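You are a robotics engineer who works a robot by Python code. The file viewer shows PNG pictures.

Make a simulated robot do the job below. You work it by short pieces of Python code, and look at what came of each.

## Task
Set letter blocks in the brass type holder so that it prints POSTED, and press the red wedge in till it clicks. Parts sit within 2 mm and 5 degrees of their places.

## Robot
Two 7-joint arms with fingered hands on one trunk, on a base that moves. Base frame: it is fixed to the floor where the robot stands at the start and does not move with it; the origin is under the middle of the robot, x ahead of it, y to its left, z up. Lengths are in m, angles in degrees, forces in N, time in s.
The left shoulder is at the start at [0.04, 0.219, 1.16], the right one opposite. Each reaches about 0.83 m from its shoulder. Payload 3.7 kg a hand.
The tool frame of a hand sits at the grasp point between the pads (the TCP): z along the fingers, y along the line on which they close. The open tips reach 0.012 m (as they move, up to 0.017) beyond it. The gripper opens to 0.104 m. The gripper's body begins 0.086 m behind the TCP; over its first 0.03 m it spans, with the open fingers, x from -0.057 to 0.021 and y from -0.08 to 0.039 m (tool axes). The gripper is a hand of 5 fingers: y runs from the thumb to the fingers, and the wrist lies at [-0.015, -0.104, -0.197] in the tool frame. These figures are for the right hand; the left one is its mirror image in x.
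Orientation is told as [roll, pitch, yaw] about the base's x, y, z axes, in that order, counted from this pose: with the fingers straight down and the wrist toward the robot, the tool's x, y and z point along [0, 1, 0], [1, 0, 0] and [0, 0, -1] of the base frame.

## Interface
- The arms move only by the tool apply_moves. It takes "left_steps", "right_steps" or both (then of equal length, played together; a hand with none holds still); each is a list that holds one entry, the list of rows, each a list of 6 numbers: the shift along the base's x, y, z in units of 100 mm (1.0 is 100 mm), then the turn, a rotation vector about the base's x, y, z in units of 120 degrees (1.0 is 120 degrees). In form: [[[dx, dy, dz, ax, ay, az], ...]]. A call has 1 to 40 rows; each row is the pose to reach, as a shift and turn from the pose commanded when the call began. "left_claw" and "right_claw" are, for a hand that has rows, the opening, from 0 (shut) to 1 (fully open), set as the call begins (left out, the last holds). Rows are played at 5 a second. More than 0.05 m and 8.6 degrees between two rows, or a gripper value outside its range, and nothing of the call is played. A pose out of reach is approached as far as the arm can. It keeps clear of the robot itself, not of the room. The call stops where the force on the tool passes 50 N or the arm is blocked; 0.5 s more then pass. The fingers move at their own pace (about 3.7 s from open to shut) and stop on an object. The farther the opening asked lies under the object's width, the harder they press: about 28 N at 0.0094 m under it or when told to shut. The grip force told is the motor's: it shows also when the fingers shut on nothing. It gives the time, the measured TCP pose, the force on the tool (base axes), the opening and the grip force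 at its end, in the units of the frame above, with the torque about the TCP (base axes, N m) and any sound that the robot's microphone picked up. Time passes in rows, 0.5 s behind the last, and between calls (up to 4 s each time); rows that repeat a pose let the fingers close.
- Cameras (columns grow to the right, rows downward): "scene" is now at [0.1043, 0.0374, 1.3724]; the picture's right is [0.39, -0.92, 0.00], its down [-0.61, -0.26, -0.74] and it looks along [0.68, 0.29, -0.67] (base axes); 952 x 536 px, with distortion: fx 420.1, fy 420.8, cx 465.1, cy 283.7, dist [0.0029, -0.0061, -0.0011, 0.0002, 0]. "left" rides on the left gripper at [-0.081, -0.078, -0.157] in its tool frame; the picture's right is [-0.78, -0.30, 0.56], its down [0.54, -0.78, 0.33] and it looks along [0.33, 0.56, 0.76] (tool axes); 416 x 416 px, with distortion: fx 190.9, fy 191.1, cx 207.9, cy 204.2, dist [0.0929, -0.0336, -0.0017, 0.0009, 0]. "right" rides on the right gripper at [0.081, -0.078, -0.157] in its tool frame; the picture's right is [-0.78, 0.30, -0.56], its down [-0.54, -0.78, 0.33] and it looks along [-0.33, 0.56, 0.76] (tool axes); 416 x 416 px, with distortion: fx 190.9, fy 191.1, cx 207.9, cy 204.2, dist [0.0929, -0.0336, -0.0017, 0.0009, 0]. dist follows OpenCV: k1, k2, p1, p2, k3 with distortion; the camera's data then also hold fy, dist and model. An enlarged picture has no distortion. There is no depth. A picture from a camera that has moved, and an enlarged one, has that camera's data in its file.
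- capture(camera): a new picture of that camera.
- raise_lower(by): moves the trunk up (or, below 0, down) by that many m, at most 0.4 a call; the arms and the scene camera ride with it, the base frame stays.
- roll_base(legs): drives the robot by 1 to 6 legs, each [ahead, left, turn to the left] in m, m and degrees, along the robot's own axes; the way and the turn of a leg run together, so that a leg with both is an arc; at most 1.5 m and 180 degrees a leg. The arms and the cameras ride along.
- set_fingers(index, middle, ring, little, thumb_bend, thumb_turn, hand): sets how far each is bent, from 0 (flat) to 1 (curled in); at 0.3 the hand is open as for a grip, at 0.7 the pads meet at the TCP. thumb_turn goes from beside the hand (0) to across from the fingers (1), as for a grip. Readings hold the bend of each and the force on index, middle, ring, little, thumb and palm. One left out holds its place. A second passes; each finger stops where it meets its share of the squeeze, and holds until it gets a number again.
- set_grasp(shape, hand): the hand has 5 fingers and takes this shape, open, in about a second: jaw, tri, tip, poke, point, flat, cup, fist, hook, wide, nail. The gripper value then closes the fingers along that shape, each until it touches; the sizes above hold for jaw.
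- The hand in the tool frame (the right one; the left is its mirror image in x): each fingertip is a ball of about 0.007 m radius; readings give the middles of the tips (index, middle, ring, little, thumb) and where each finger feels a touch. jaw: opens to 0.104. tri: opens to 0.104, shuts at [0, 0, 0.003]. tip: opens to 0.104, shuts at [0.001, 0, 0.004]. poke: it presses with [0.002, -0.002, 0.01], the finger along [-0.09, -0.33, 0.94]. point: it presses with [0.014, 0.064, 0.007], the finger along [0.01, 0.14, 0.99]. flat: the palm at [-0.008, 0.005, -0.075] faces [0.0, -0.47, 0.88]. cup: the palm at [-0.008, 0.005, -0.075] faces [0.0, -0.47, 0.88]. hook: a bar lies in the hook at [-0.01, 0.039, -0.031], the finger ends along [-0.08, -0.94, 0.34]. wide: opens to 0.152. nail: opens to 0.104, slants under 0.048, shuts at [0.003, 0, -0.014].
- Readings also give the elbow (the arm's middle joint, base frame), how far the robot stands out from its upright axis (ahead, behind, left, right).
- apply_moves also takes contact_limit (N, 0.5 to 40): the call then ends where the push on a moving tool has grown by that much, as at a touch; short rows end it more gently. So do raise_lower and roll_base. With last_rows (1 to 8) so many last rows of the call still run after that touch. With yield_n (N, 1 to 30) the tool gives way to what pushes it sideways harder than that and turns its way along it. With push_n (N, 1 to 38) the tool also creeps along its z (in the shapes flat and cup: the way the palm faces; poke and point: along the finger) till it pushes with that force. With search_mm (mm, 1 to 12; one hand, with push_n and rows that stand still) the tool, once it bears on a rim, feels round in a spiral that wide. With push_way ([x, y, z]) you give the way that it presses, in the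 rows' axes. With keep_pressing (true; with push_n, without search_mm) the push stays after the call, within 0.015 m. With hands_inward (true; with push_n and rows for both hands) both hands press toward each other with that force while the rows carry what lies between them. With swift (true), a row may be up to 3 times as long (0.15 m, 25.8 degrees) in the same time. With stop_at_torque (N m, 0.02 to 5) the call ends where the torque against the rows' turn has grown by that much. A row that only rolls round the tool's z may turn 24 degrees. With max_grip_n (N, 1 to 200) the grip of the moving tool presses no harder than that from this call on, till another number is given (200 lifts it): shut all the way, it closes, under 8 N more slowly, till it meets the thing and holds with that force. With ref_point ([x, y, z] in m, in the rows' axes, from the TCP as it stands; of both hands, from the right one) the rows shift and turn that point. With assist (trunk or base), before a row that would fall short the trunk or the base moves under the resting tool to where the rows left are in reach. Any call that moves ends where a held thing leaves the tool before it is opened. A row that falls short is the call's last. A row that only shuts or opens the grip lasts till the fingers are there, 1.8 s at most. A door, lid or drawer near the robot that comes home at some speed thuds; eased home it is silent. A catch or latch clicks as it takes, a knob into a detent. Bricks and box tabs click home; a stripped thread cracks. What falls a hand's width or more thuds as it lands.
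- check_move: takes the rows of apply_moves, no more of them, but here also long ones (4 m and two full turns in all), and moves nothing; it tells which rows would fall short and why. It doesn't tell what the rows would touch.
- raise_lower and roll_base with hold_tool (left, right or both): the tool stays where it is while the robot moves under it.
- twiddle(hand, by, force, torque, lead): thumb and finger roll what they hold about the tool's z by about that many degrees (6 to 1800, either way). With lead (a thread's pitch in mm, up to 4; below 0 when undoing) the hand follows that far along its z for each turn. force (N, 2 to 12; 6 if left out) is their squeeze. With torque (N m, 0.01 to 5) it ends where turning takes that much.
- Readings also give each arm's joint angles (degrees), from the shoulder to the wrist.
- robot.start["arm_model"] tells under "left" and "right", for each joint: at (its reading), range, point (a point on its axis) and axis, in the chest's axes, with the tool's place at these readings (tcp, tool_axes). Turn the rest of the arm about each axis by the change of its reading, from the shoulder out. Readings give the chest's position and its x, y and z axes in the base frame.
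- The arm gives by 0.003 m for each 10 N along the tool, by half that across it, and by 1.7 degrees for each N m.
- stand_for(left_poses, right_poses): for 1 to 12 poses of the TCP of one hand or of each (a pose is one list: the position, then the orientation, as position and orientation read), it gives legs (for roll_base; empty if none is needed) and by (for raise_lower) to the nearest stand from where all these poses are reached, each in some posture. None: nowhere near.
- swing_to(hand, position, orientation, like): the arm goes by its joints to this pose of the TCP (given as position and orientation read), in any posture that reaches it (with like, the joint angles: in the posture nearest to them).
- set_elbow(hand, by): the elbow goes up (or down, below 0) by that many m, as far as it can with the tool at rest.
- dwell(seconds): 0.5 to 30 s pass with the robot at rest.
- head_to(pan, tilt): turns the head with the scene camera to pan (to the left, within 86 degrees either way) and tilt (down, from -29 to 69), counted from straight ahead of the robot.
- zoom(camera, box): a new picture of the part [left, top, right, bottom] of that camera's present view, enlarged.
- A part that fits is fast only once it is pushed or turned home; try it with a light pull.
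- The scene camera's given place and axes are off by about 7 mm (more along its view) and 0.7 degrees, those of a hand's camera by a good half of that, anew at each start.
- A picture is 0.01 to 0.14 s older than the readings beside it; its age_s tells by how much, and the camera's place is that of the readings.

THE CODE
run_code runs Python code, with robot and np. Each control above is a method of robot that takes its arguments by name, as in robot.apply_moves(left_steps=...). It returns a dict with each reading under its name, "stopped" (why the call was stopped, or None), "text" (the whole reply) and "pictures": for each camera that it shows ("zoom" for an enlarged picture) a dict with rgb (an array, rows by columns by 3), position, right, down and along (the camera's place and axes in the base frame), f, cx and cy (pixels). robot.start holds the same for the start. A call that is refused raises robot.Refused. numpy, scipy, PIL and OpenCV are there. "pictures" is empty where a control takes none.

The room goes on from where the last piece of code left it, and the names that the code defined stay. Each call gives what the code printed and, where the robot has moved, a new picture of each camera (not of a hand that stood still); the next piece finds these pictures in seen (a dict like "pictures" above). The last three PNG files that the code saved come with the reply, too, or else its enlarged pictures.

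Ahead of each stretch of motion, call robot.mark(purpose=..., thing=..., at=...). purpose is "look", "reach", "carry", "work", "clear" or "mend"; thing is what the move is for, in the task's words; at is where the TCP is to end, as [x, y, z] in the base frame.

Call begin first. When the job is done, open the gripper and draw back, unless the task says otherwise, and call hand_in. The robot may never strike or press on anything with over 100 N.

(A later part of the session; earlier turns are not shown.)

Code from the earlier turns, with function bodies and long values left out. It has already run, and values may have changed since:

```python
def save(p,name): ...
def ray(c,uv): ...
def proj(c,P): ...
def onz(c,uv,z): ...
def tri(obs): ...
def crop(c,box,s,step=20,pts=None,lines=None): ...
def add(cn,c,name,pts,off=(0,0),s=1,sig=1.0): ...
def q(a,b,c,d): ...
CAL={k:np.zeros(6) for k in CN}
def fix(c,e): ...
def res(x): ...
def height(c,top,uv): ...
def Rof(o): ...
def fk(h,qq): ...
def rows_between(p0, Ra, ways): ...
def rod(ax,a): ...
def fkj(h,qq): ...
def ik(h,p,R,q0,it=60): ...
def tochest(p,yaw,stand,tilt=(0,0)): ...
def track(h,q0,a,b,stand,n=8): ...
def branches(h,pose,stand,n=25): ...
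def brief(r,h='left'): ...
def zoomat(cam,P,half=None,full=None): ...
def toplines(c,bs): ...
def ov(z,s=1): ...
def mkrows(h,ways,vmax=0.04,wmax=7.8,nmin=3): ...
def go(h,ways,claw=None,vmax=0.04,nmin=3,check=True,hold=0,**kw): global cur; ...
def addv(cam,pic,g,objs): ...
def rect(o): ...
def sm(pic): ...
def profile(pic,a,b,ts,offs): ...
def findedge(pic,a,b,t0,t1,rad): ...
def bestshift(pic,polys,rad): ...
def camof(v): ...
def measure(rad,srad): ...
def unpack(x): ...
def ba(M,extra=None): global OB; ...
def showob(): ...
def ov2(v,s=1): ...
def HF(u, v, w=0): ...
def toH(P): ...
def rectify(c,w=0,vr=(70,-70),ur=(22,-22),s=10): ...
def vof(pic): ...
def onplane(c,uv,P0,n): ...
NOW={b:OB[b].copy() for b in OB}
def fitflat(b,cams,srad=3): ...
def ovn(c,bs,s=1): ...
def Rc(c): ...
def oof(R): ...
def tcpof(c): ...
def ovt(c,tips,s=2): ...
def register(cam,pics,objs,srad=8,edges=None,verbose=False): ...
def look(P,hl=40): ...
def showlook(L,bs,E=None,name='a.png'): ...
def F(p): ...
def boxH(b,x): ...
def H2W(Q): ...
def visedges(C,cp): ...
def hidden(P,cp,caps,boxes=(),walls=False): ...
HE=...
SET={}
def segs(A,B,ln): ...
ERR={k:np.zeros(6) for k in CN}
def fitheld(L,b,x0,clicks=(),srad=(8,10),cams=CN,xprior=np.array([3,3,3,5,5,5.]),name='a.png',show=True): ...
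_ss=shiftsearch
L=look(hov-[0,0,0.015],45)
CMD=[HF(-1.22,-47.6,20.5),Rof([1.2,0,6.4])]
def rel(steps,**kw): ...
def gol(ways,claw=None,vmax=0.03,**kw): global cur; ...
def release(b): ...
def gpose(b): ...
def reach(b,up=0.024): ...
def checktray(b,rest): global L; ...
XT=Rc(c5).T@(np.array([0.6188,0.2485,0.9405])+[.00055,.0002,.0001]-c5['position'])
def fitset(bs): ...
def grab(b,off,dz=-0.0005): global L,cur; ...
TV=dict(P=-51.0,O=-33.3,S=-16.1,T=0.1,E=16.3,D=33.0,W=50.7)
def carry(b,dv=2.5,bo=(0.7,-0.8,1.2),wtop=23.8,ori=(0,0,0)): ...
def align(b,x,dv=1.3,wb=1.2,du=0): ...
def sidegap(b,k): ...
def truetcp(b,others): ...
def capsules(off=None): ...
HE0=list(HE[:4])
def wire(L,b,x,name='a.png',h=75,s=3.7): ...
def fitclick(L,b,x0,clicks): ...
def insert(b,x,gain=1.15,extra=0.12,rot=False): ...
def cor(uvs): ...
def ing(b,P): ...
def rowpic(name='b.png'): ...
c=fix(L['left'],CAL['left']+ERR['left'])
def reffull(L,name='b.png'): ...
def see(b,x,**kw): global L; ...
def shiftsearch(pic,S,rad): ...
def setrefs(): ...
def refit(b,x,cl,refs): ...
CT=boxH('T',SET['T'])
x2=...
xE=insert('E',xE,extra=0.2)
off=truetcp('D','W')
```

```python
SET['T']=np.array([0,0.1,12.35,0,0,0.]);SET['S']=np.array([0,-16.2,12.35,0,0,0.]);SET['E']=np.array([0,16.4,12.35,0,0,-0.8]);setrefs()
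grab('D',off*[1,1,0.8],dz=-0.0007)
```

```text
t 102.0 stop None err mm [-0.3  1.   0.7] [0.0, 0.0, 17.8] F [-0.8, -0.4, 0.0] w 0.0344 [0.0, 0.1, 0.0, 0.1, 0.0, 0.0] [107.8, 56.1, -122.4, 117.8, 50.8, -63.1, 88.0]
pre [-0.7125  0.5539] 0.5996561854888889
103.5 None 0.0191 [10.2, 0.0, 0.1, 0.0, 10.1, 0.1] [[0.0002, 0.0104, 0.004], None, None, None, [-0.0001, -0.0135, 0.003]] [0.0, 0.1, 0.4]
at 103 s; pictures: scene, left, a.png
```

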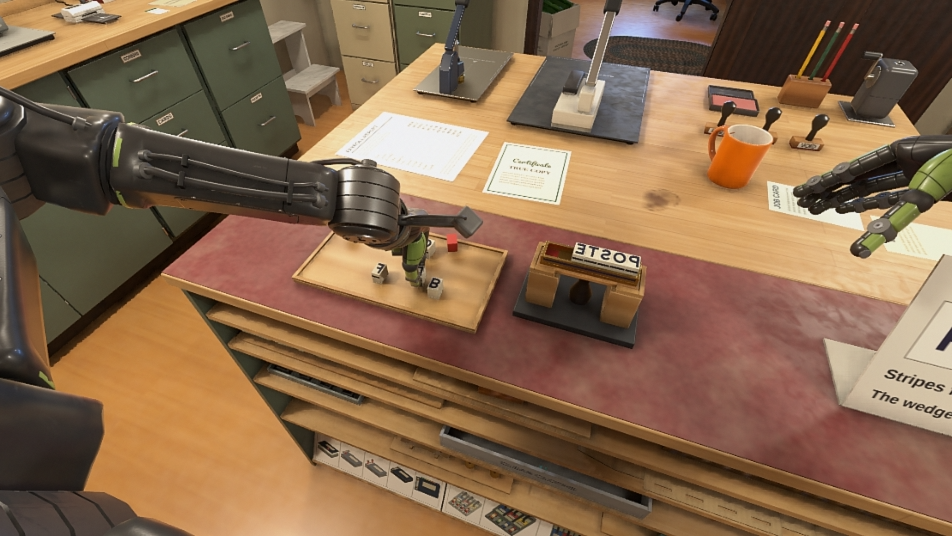

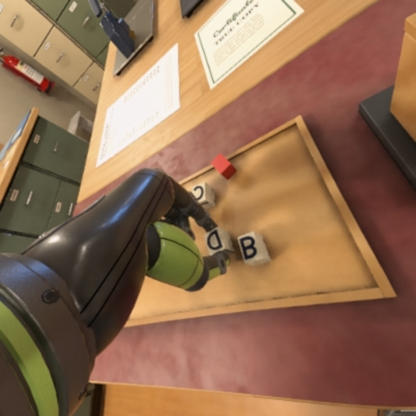

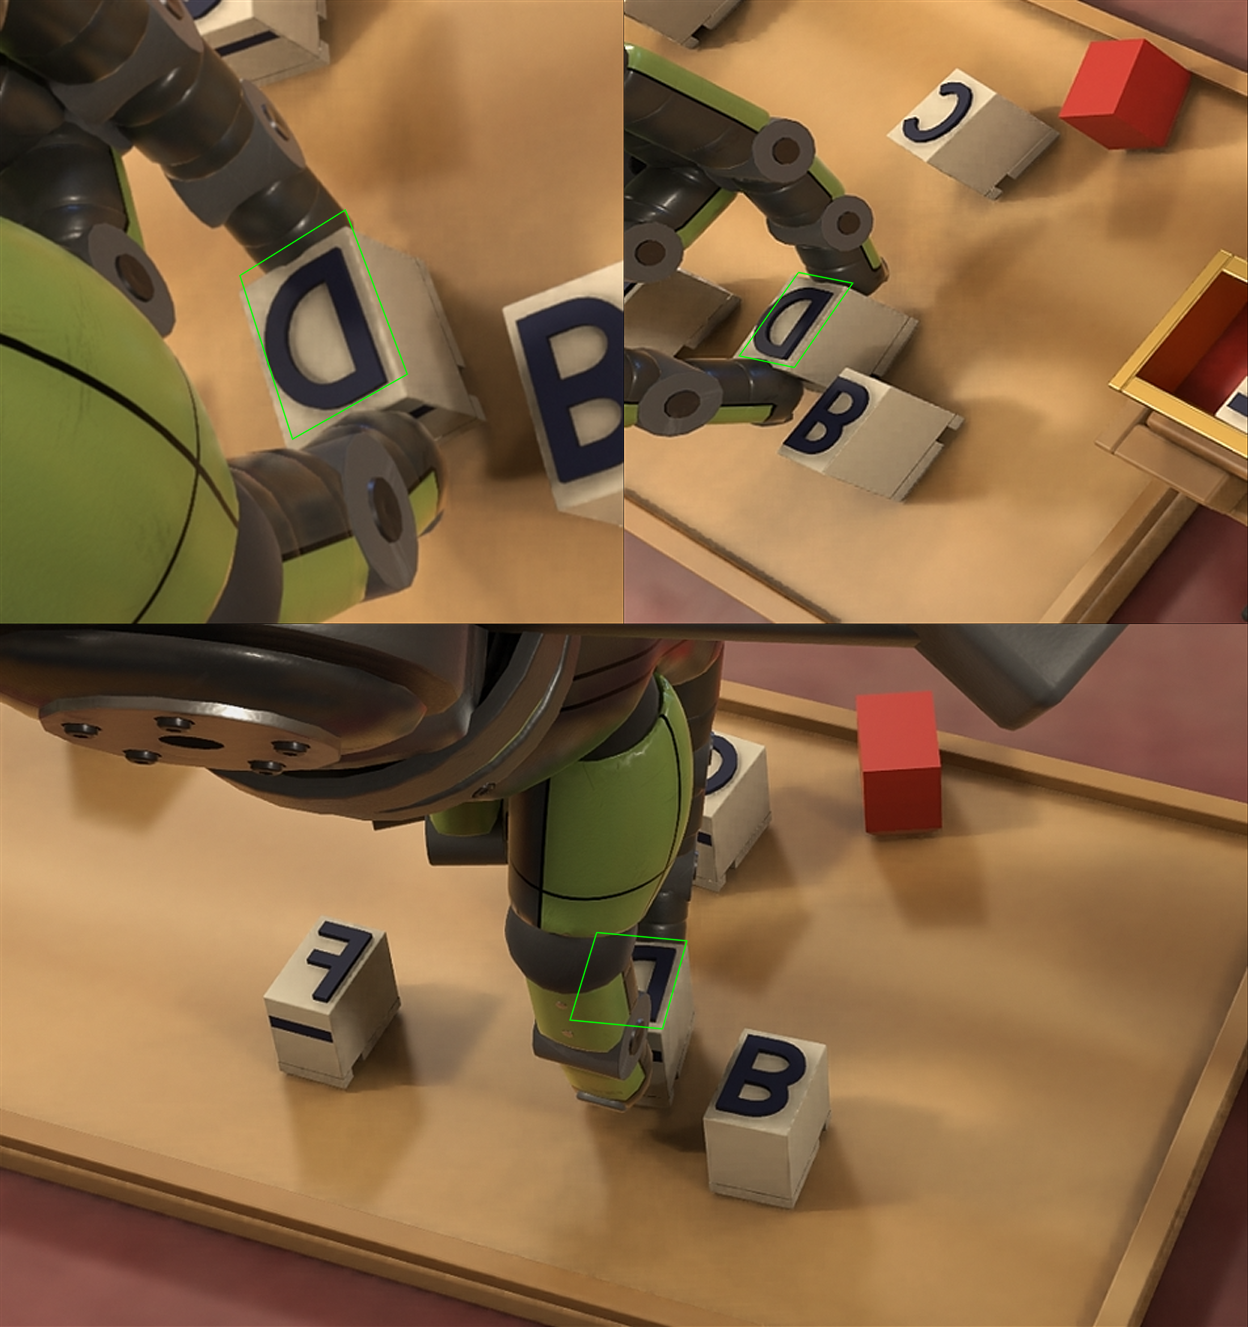

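```python
TV['D']=32.6
def shiftsearch(pic,S,rad): return _ss(pic,S,{'scene':4,'right':7,'left':7}[pic['cam']] if rad>=12 else min(rad,6))
xD=carry('D',dv=2.6,bo=(-1.4,-1.9,1.6),wtop=23.4);wire(L,'D',xD,'b.png')
```

```text
t 107.4 stop None err mm [0.3 0.6 0.2] [0.0, -0.3, 5.2] F [-0.7, 0.2, -0.4] w 0.0192 [9.9, 0.0, 0.0, 0.0, 10.0, 0.1] [112.5, 24.7, -110.9, 102.1, 69.5, -67.4, 84.4]
D top [ 1.27 37.21 24.15] rot [-1.61 -0.22 -0.74] sd [0.08 0.1  0.23 0.24 0.29 0.25] rms 0.57 bottom [ 1.35 36.63  3.26] tcp [ 1.75 37.64 21.97]
at 107 s; pictures: scene, left, a.png, b.png
```

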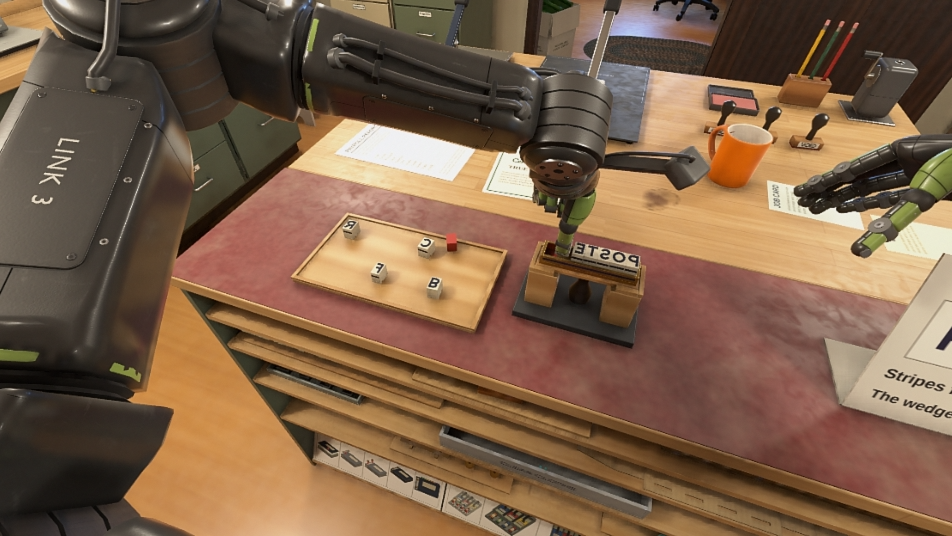

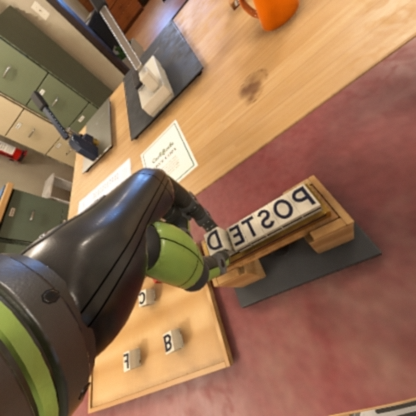

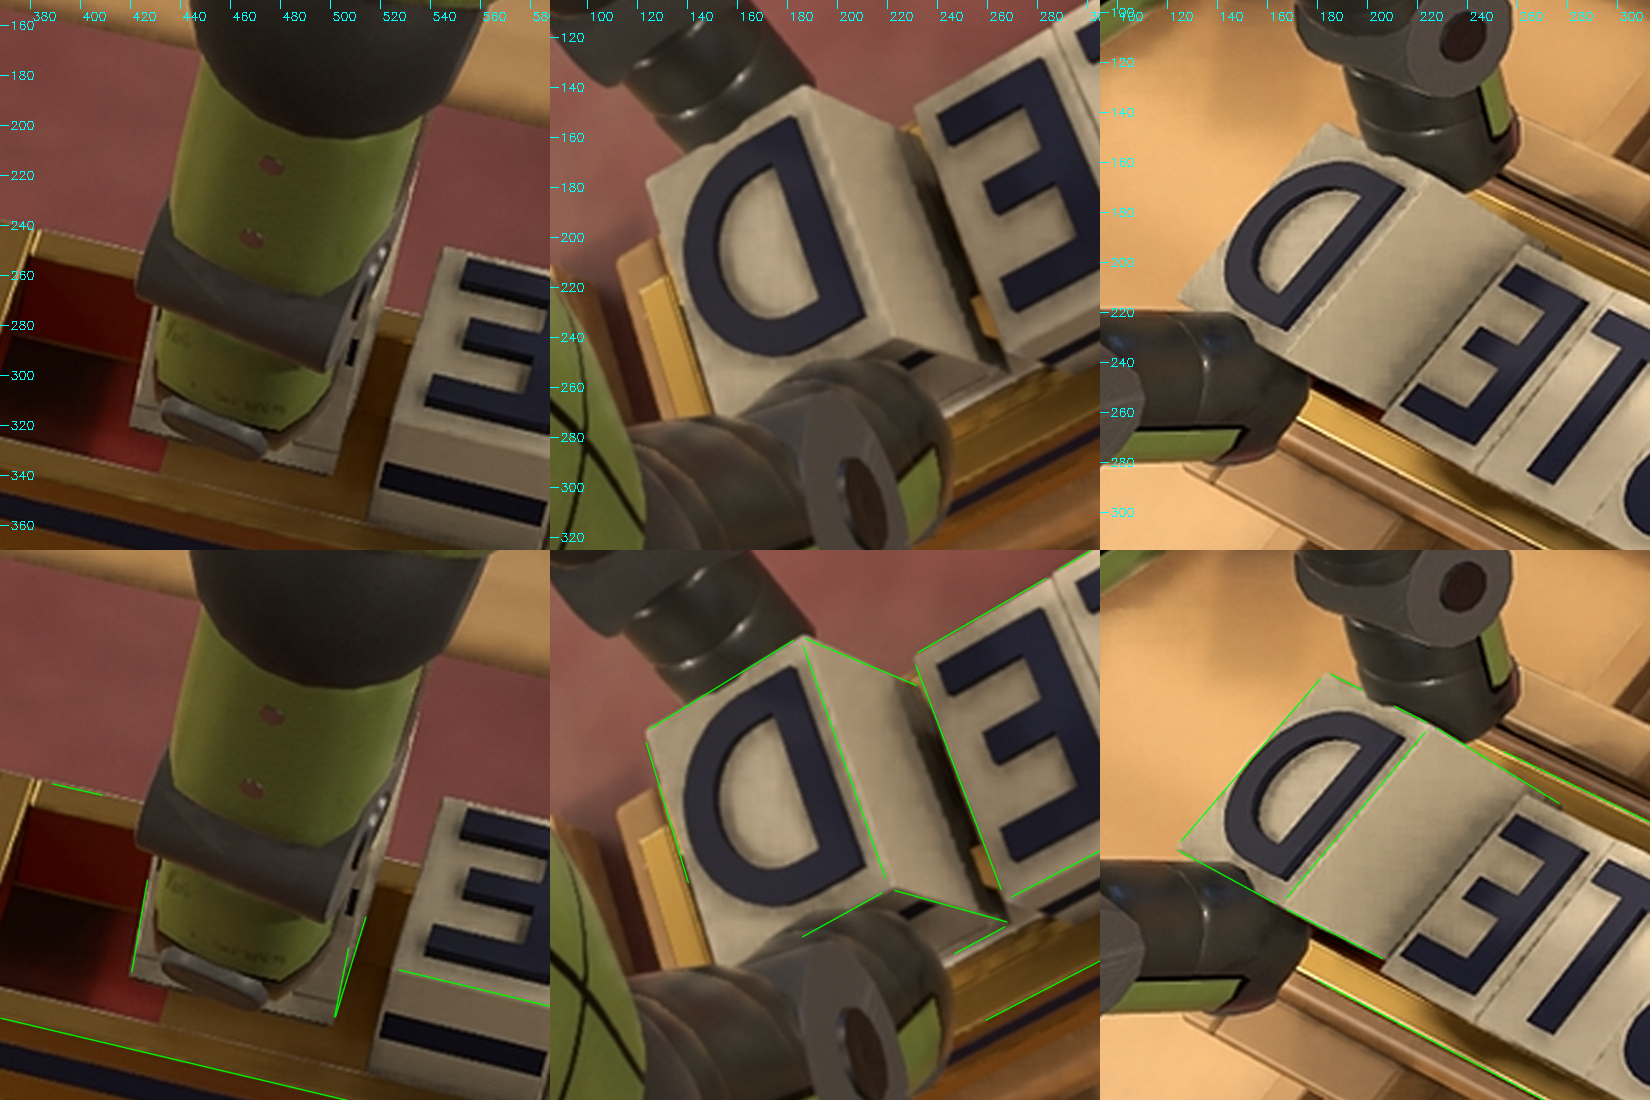

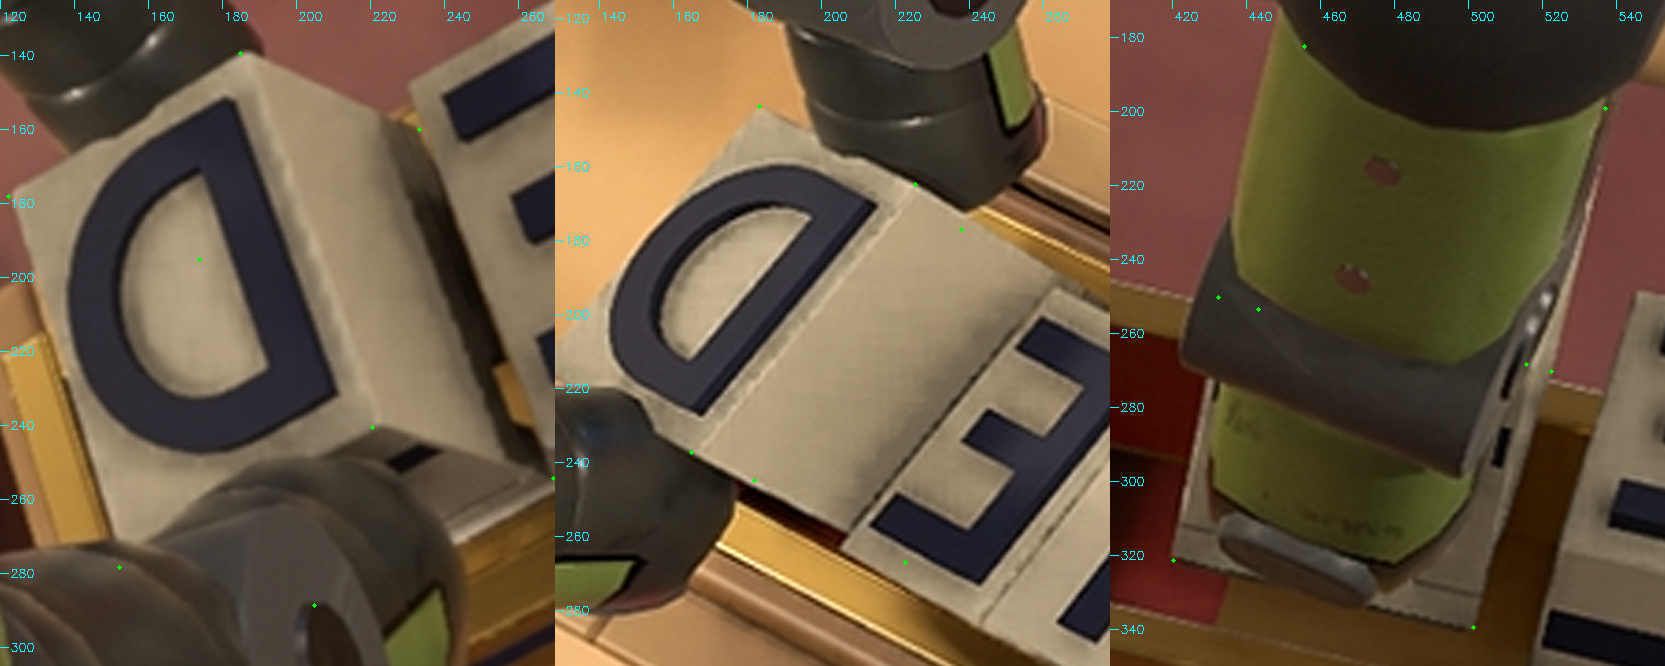

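```python
x2=fitclick(L,'D',xD,[('left',2,(186.5,138.8)),('left',3,(122.4,177.4)),('left',1,(221.4,240.4)),('left',5,(268.9,255)),
 ('right',3,(184.2,144.2)),('right',2,(225.8,165.5)),('right',1,(164.8,236.9)),('scene',4,(419.8,321.4)),('scene',5,(500.8,340.5)),('scene',2,(537,198.6))])
x=(xD+2*x2)/3;assert np.abs(x[3:]).max()<1.3 and abs(x2[0]-xD[0])<0.4
c=fix(L['left'],CAL['left']+ERR['left']);DT=c['position']+Rc(c)@XT-CMD[0]
xD=align('D',np.r_[x[:3],0,0,0],dv=2.0,wb=0.9);wire(L,'D',xD,'b.png')
```

```text
D top [ 1.28 37.11 24.14] rot [-1.26  0.09 -0.96] sd [0.09 0.11 0.13 0.35 0.44 0.3 ] bottom [ 1.24 36.65  3.24] res [-0.7  0.4  0.4  0.  -0.5 -0.1  0.7 -0.2 -0.4 -0.5  0.2 -0.4  0.1  0.5 -0.  -0.2 -0.1 -0.8  0.4  1.3] [ 0.0029 -0.0385 -0.0018]
Traceback (most recent call last):
  File "code62", line 4, in <module>
    x=(xD+2*x2)/3;assert np.abs(x[3:]).max()<1.3 and abs(x2[0]-xD[0])<0.4
                         ^^^^^^^^^^^^^^^^^^^^^^^^^^^^^^^^^^^^^^^^^^^^^^^^
AssertionError
at 107 s; pictures: none, as the robot has not moved
```

```python
xD=align('D',np.r_[x[:3],-1.3,0,-0.9],dv=2.0,wb=0.9,du=-0.45);wire(L,'D',xD,'b.png')
```

```text
t 108.1 stop None tcpH [ 0.2 34.8 20.6] [1.2, -0.3, 5.9] F [0.6, -0.3, 0.1] None w 0.0192 [9.9, 0.0, 0.0, 0.0, 10.0, 0.0] []
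D top [ 0.03 34.66 22.55] rot [-0.82 -1.41 -0.92] sd [0.09 0.08 0.17 0.24 0.39 0.26] rms 0.65 bottom [ 0.55 34.35  1.66] tcp [ 0.18 34.77 20.57]
at 108 s; pictures: scene, a.png, b.png
```

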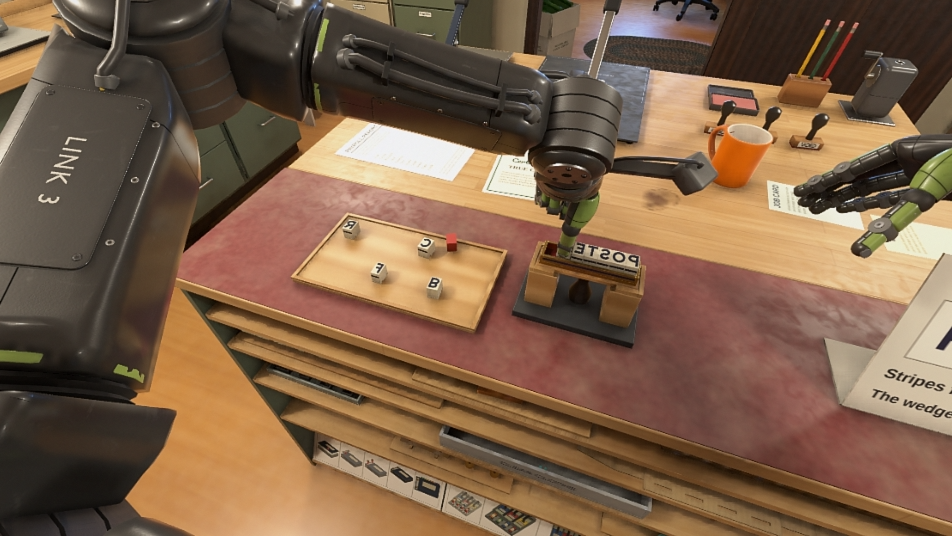

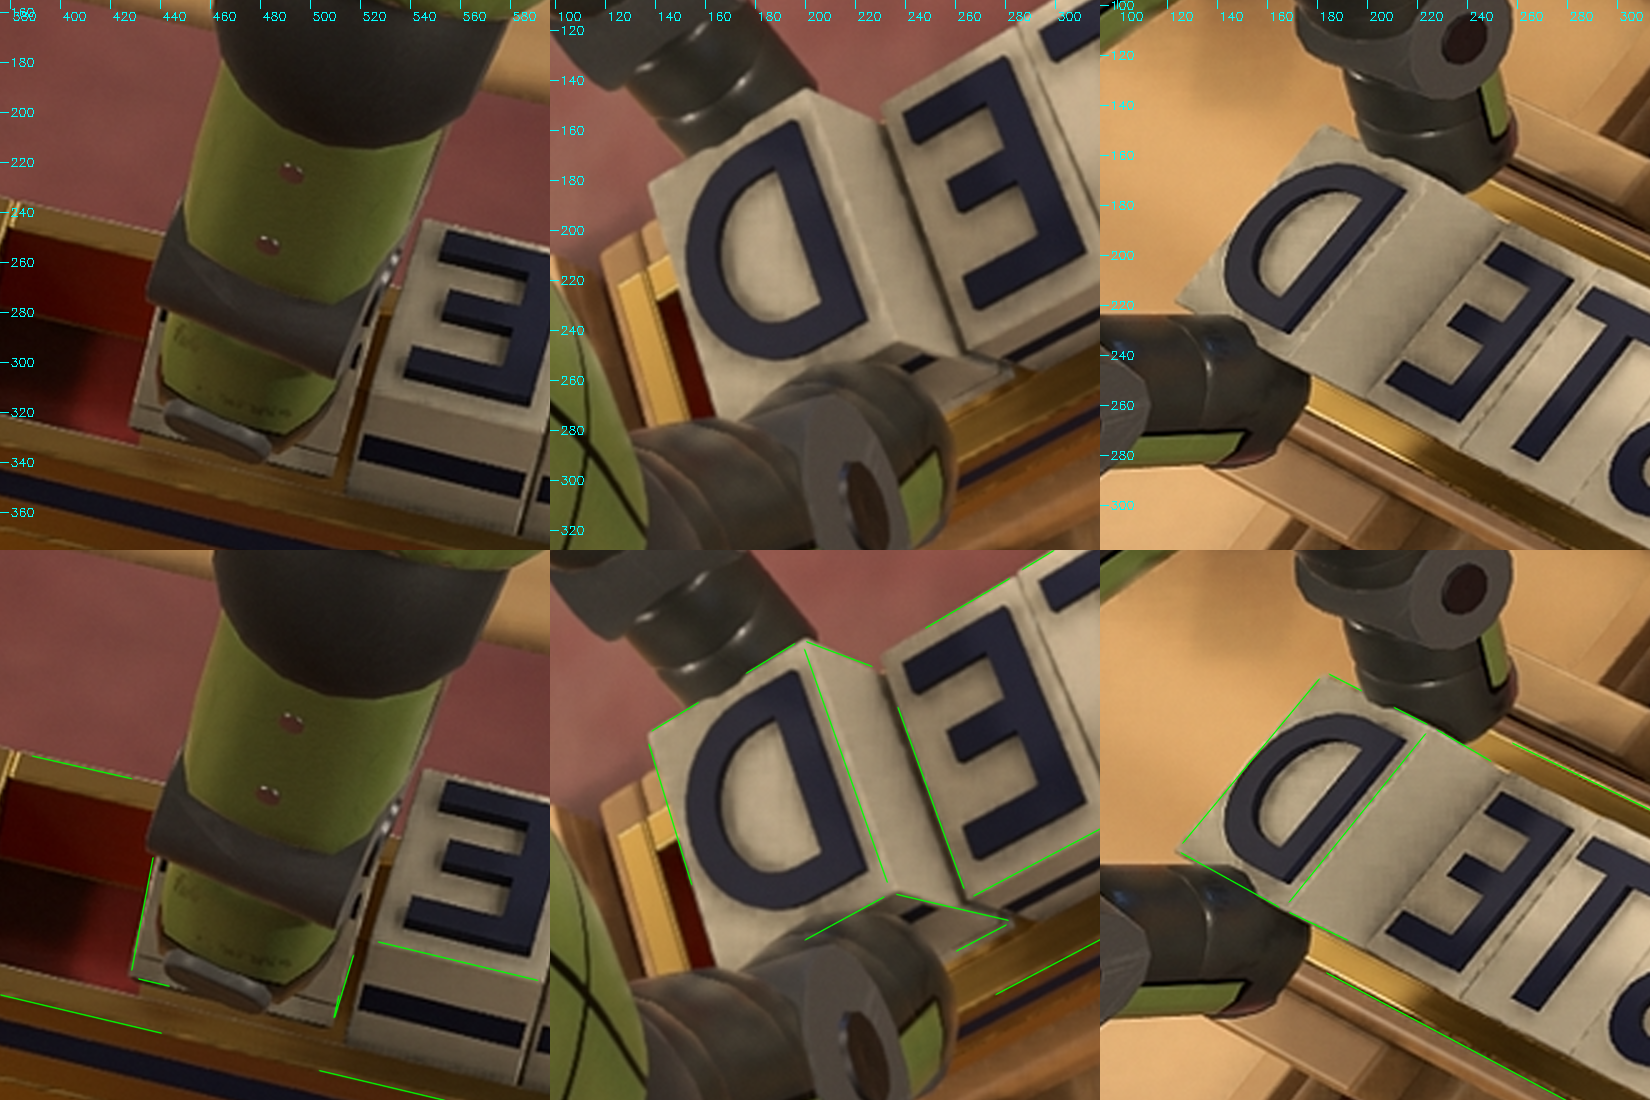

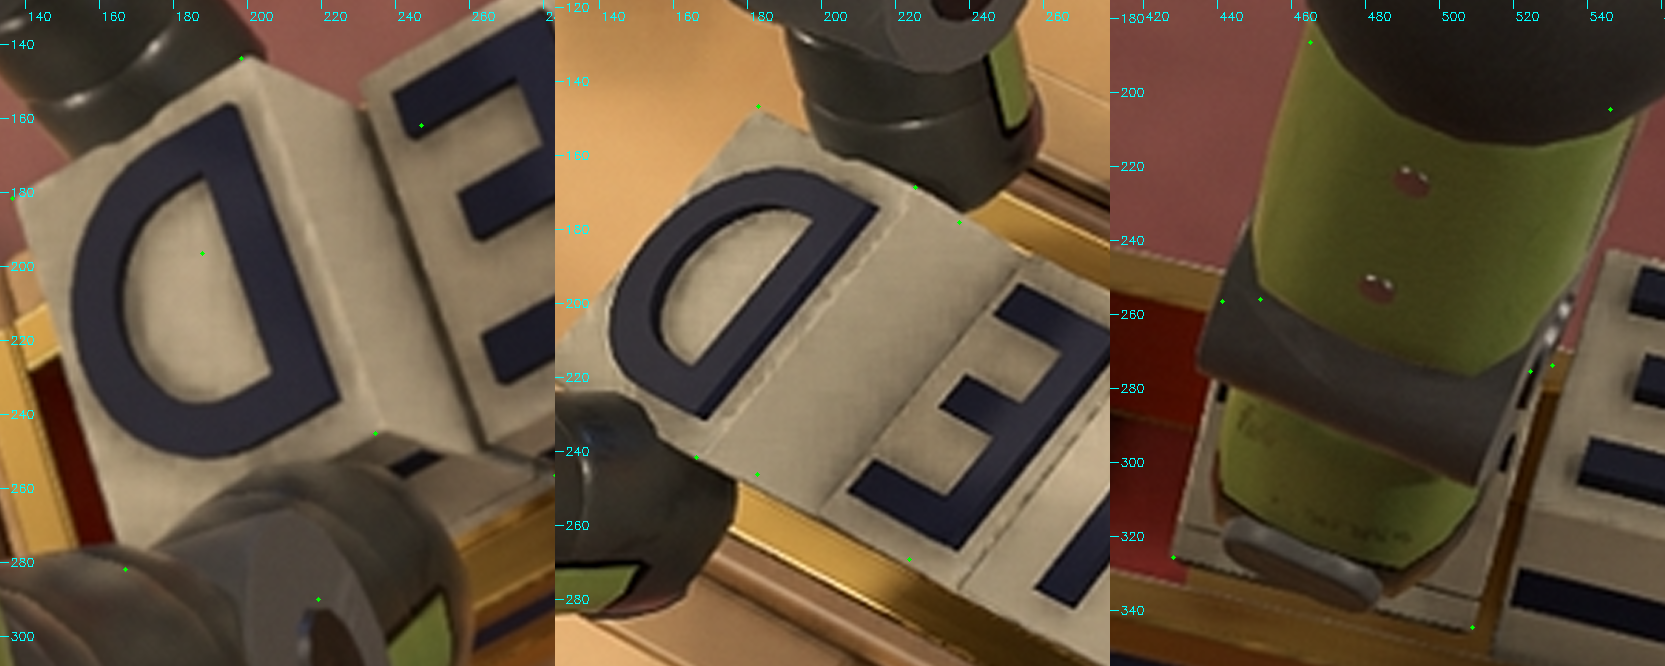

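```python
x2=fitclick(L,'D',xD,[('left',2,(200.6,143.1)),('left',3,(136.5,181.5)),('left',1,(235.4,244.5)),('left',5,(283,259.2)),
 ('right',3,(183.4,147.7)),('right',2,(225.8,168.8)),('right',1,(166.1,241.5)),('scene',4,(427.2,326.1)),('scene',5,(507.8,345.8))])
if np.abs(x2[3:]).max()<0.9 and abs(x2[0])<0.6: xD=insert('D',x2,extra=0.6)
```

```text
D top [-0.1  34.46 22.62] rot [ 0.23  0.13 -0.62] sd [0.1  0.14 0.14 0.38 0.46 0.32] bottom [-0.14 34.55  1.72] res [-0.5  0.6  0.8  0.2 -0.4 -0.2  0.1 -0.5 -0.4 -0.4  0.8  0.7 -0.2  0.4 -0.1 -0.4  0.1 -0.2] [ 0.0376 -0.0944  0.0615]
t 110.0 stop None tcpH [ 0.1 33.7 10.1] [1.3, -0.3, 5.7] F [0.1, 1.0, 1.3] None w 0.0191 [10.3, 0.0, 0.0, 0.1, 9.9, 0.1] []
D top [-0.1  33.74 14.67] rot [ 0.62  0.16 -0.85] sd [0.09 0.14 0.18 0.29 0.34 0.28] rms 0.64 bottom [-0.16 33.97 -6.23] tcp [ 0.08 33.68 10.07]
at 110 s; pictures: scene, left, a.png
```

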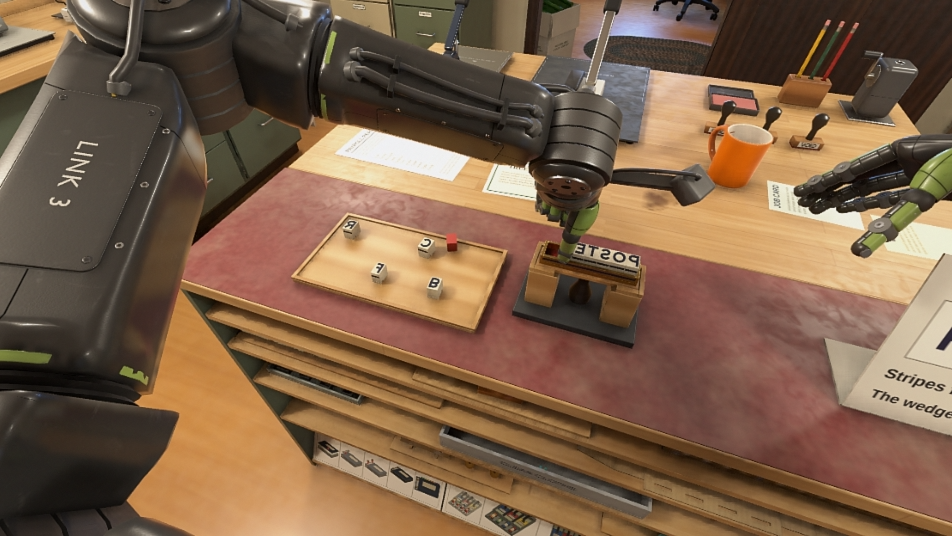

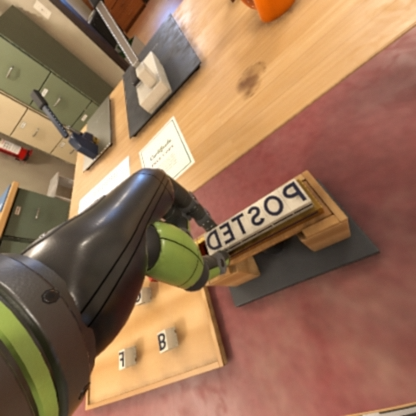

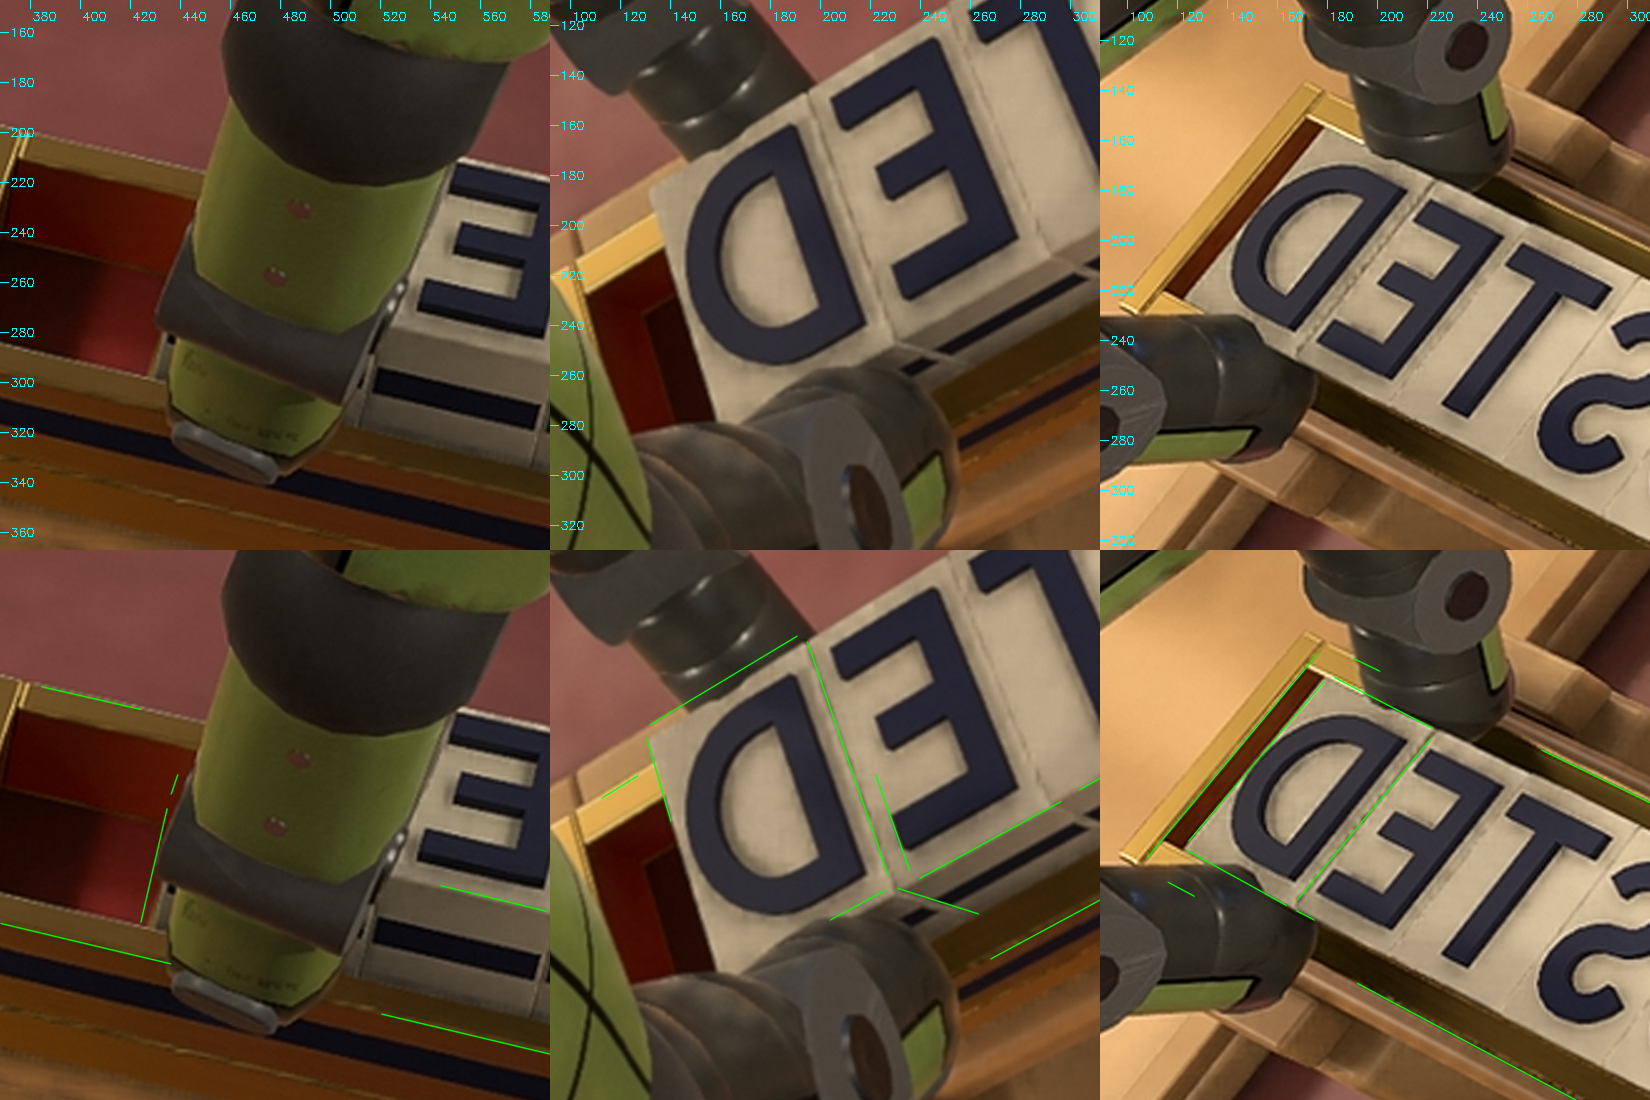

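```python
SET['D']=np.array([0,32.6,12.35,0,0,0.]);SET['E']=np.array([0,16.1,12.35,0,0,0.])
release('D');reach('W')
checktray('W','W');rowpic()
```

```text
t 112.1 stop None tcpH [ 0.4 31.3 31.7] [1.3, -0.3, 5.7] F [-0.3, -0.9, -0.1] None w 0.0349 [0.0, 0.0, 0.0, 0.0, 0.1, 0.0] []
t 115.5 stop None err mm [0.  0.7 0.7] [-0.1, 0.0, 30.4] F [0.2, 0.0, 0.0] w 0.0349 [0.0, 0.0, 0.0, 0.0, 0.0, 0.0] [106.9, 39.9, -119.1, 96.3, 61.8, -66.8, 91.4]
scene [ 0.09 -0.  ] 1.78 0.41
left [-1.56  1.45] -0.22 0.16
right [-0.14  1.22] 0.02 0.06
scene reg [-0.0126 -0.0871  0.3626] [ 0.0115 -0.0368  0.0598] 22 0.48805967565532915
at 115 s; pictures: scene, left, a.png, b.png
```

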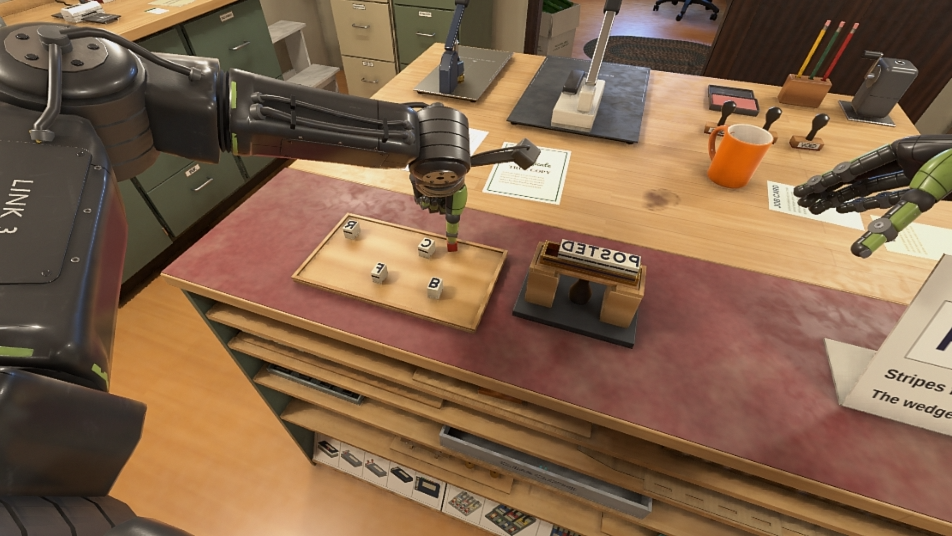

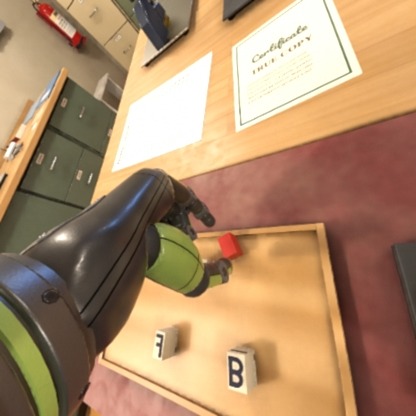

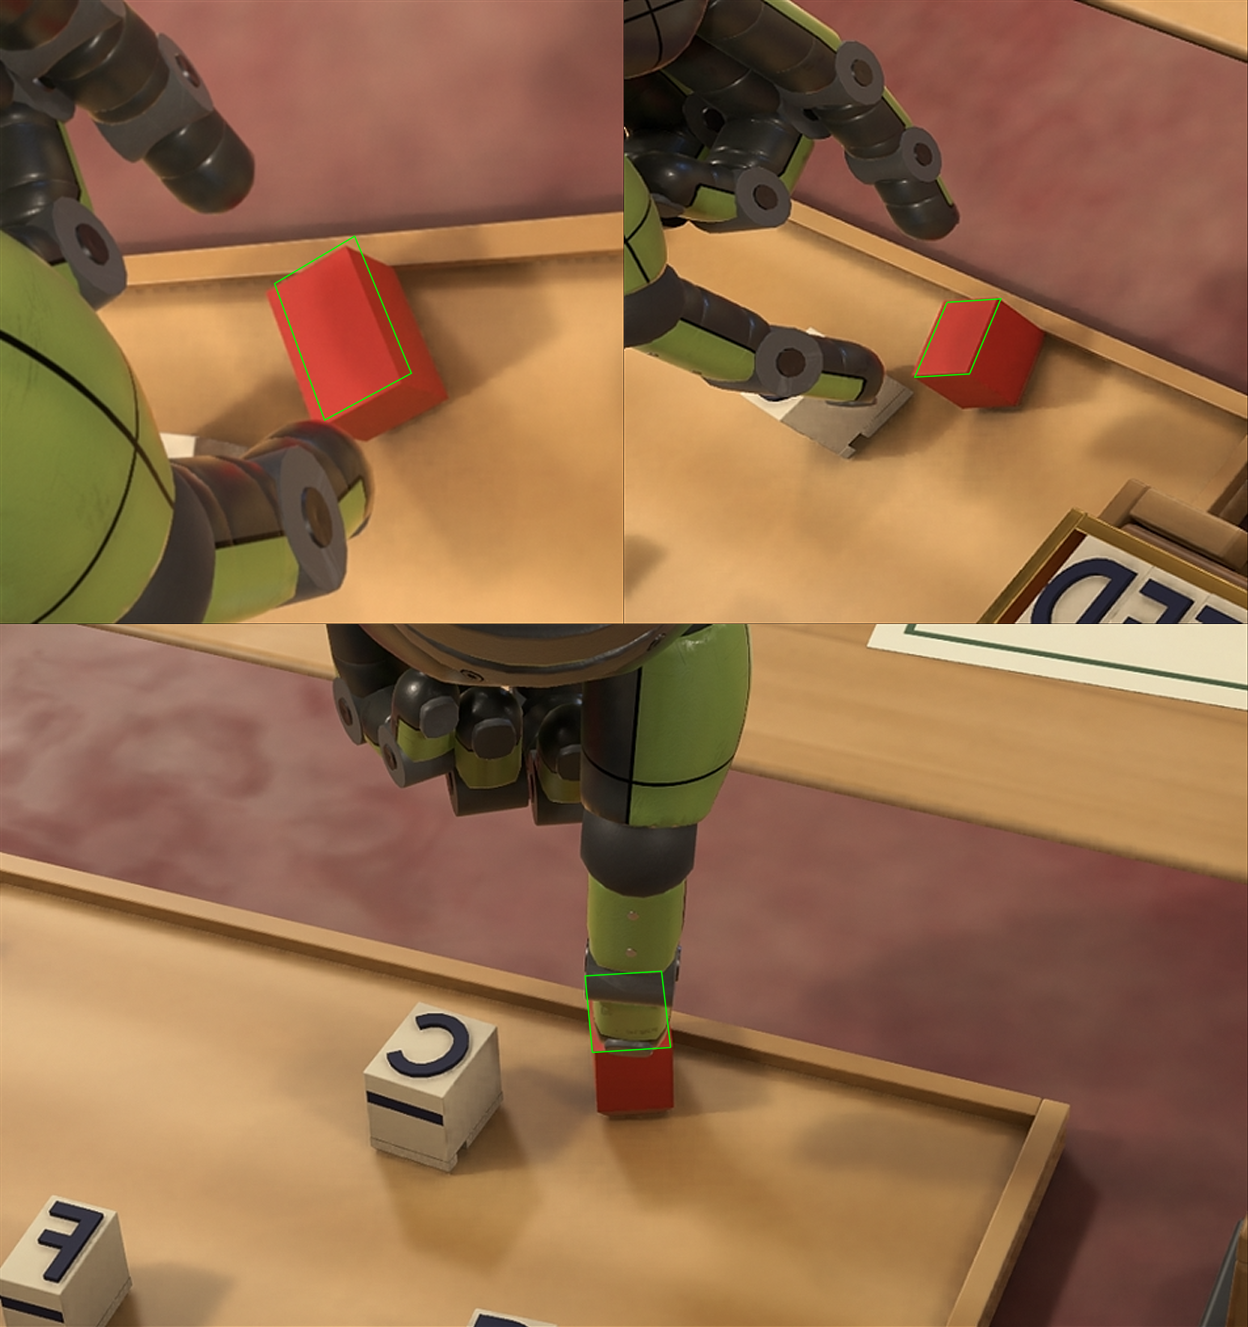

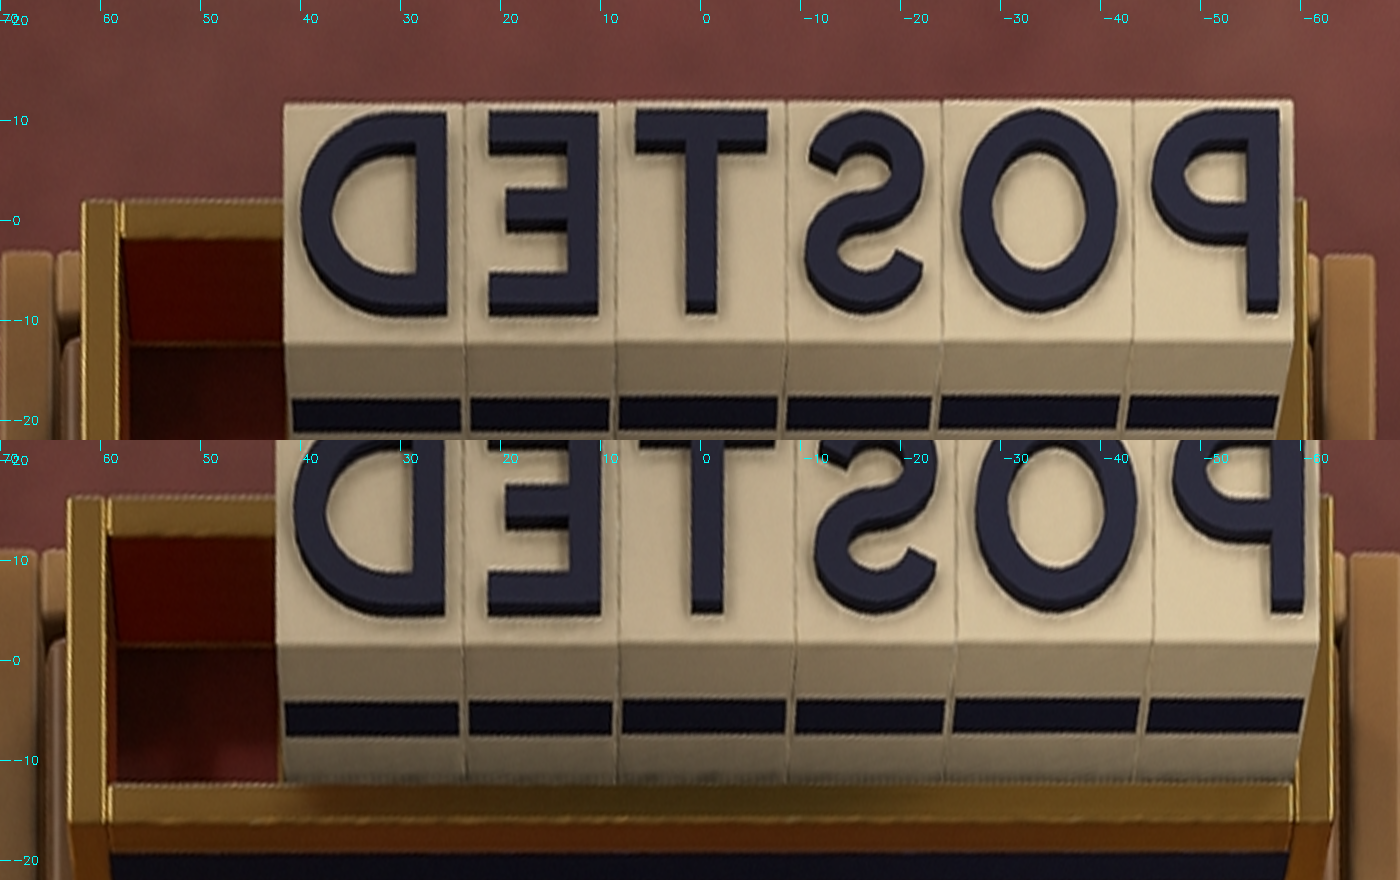

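```python
off=truetcp('W','')
c=fix(L['left'],'left');d=NOW['W'][:3]-c['position'];off=off+d*(0.0008-off[2])/d[2];print(off*1000)
assert np.abs(off).max()<0.002
for b,v in zip('POSTED',(-51.3,-33.8,-16.4,-0.1,16.0,32.5)): SET[b]=np.array([-0.15,v,12.35,0,0,0.])
setrefs()
grab('W',off,dz=-0.0003)
```

```text
left reg [ 1.1233 -1.111   0.1982] [ 0.0808  0.0816 -0.03  ] 18 0.6288621581243236
['W'] true-CMD mm [ 0.15 -0.42  1.43] ori [-0.23 -0.08 30.37] [ 0.    0.   30.55]
[ 0.2465 -0.0618  0.8   ]
t 116.8 stop None err mm [-0.4  0.2  1.1] [-0.1, 0.0, 30.4] F [0.3, 0.4, 0.7] w 0.0349 [0.1, 0.1, 0.0, 0.0, 0.1, 0.1] [104.7, 39.1, -120.9, 95.7, 59.3, -64.6, 94.0]
pre [0.211 1.19 ] 0.10214711255378929
118.3 None 0.0163 [9.4, 0.0, 0.0, 0.0, 9.5, 0.0] [[-0.0007, 0.0101, 0.0037], None, None, None, [-0.0002, -0.0146, 0.0032]] [0.3, -0.4, 0.1]
at 118 s; pictures: scene, left, a.png
```

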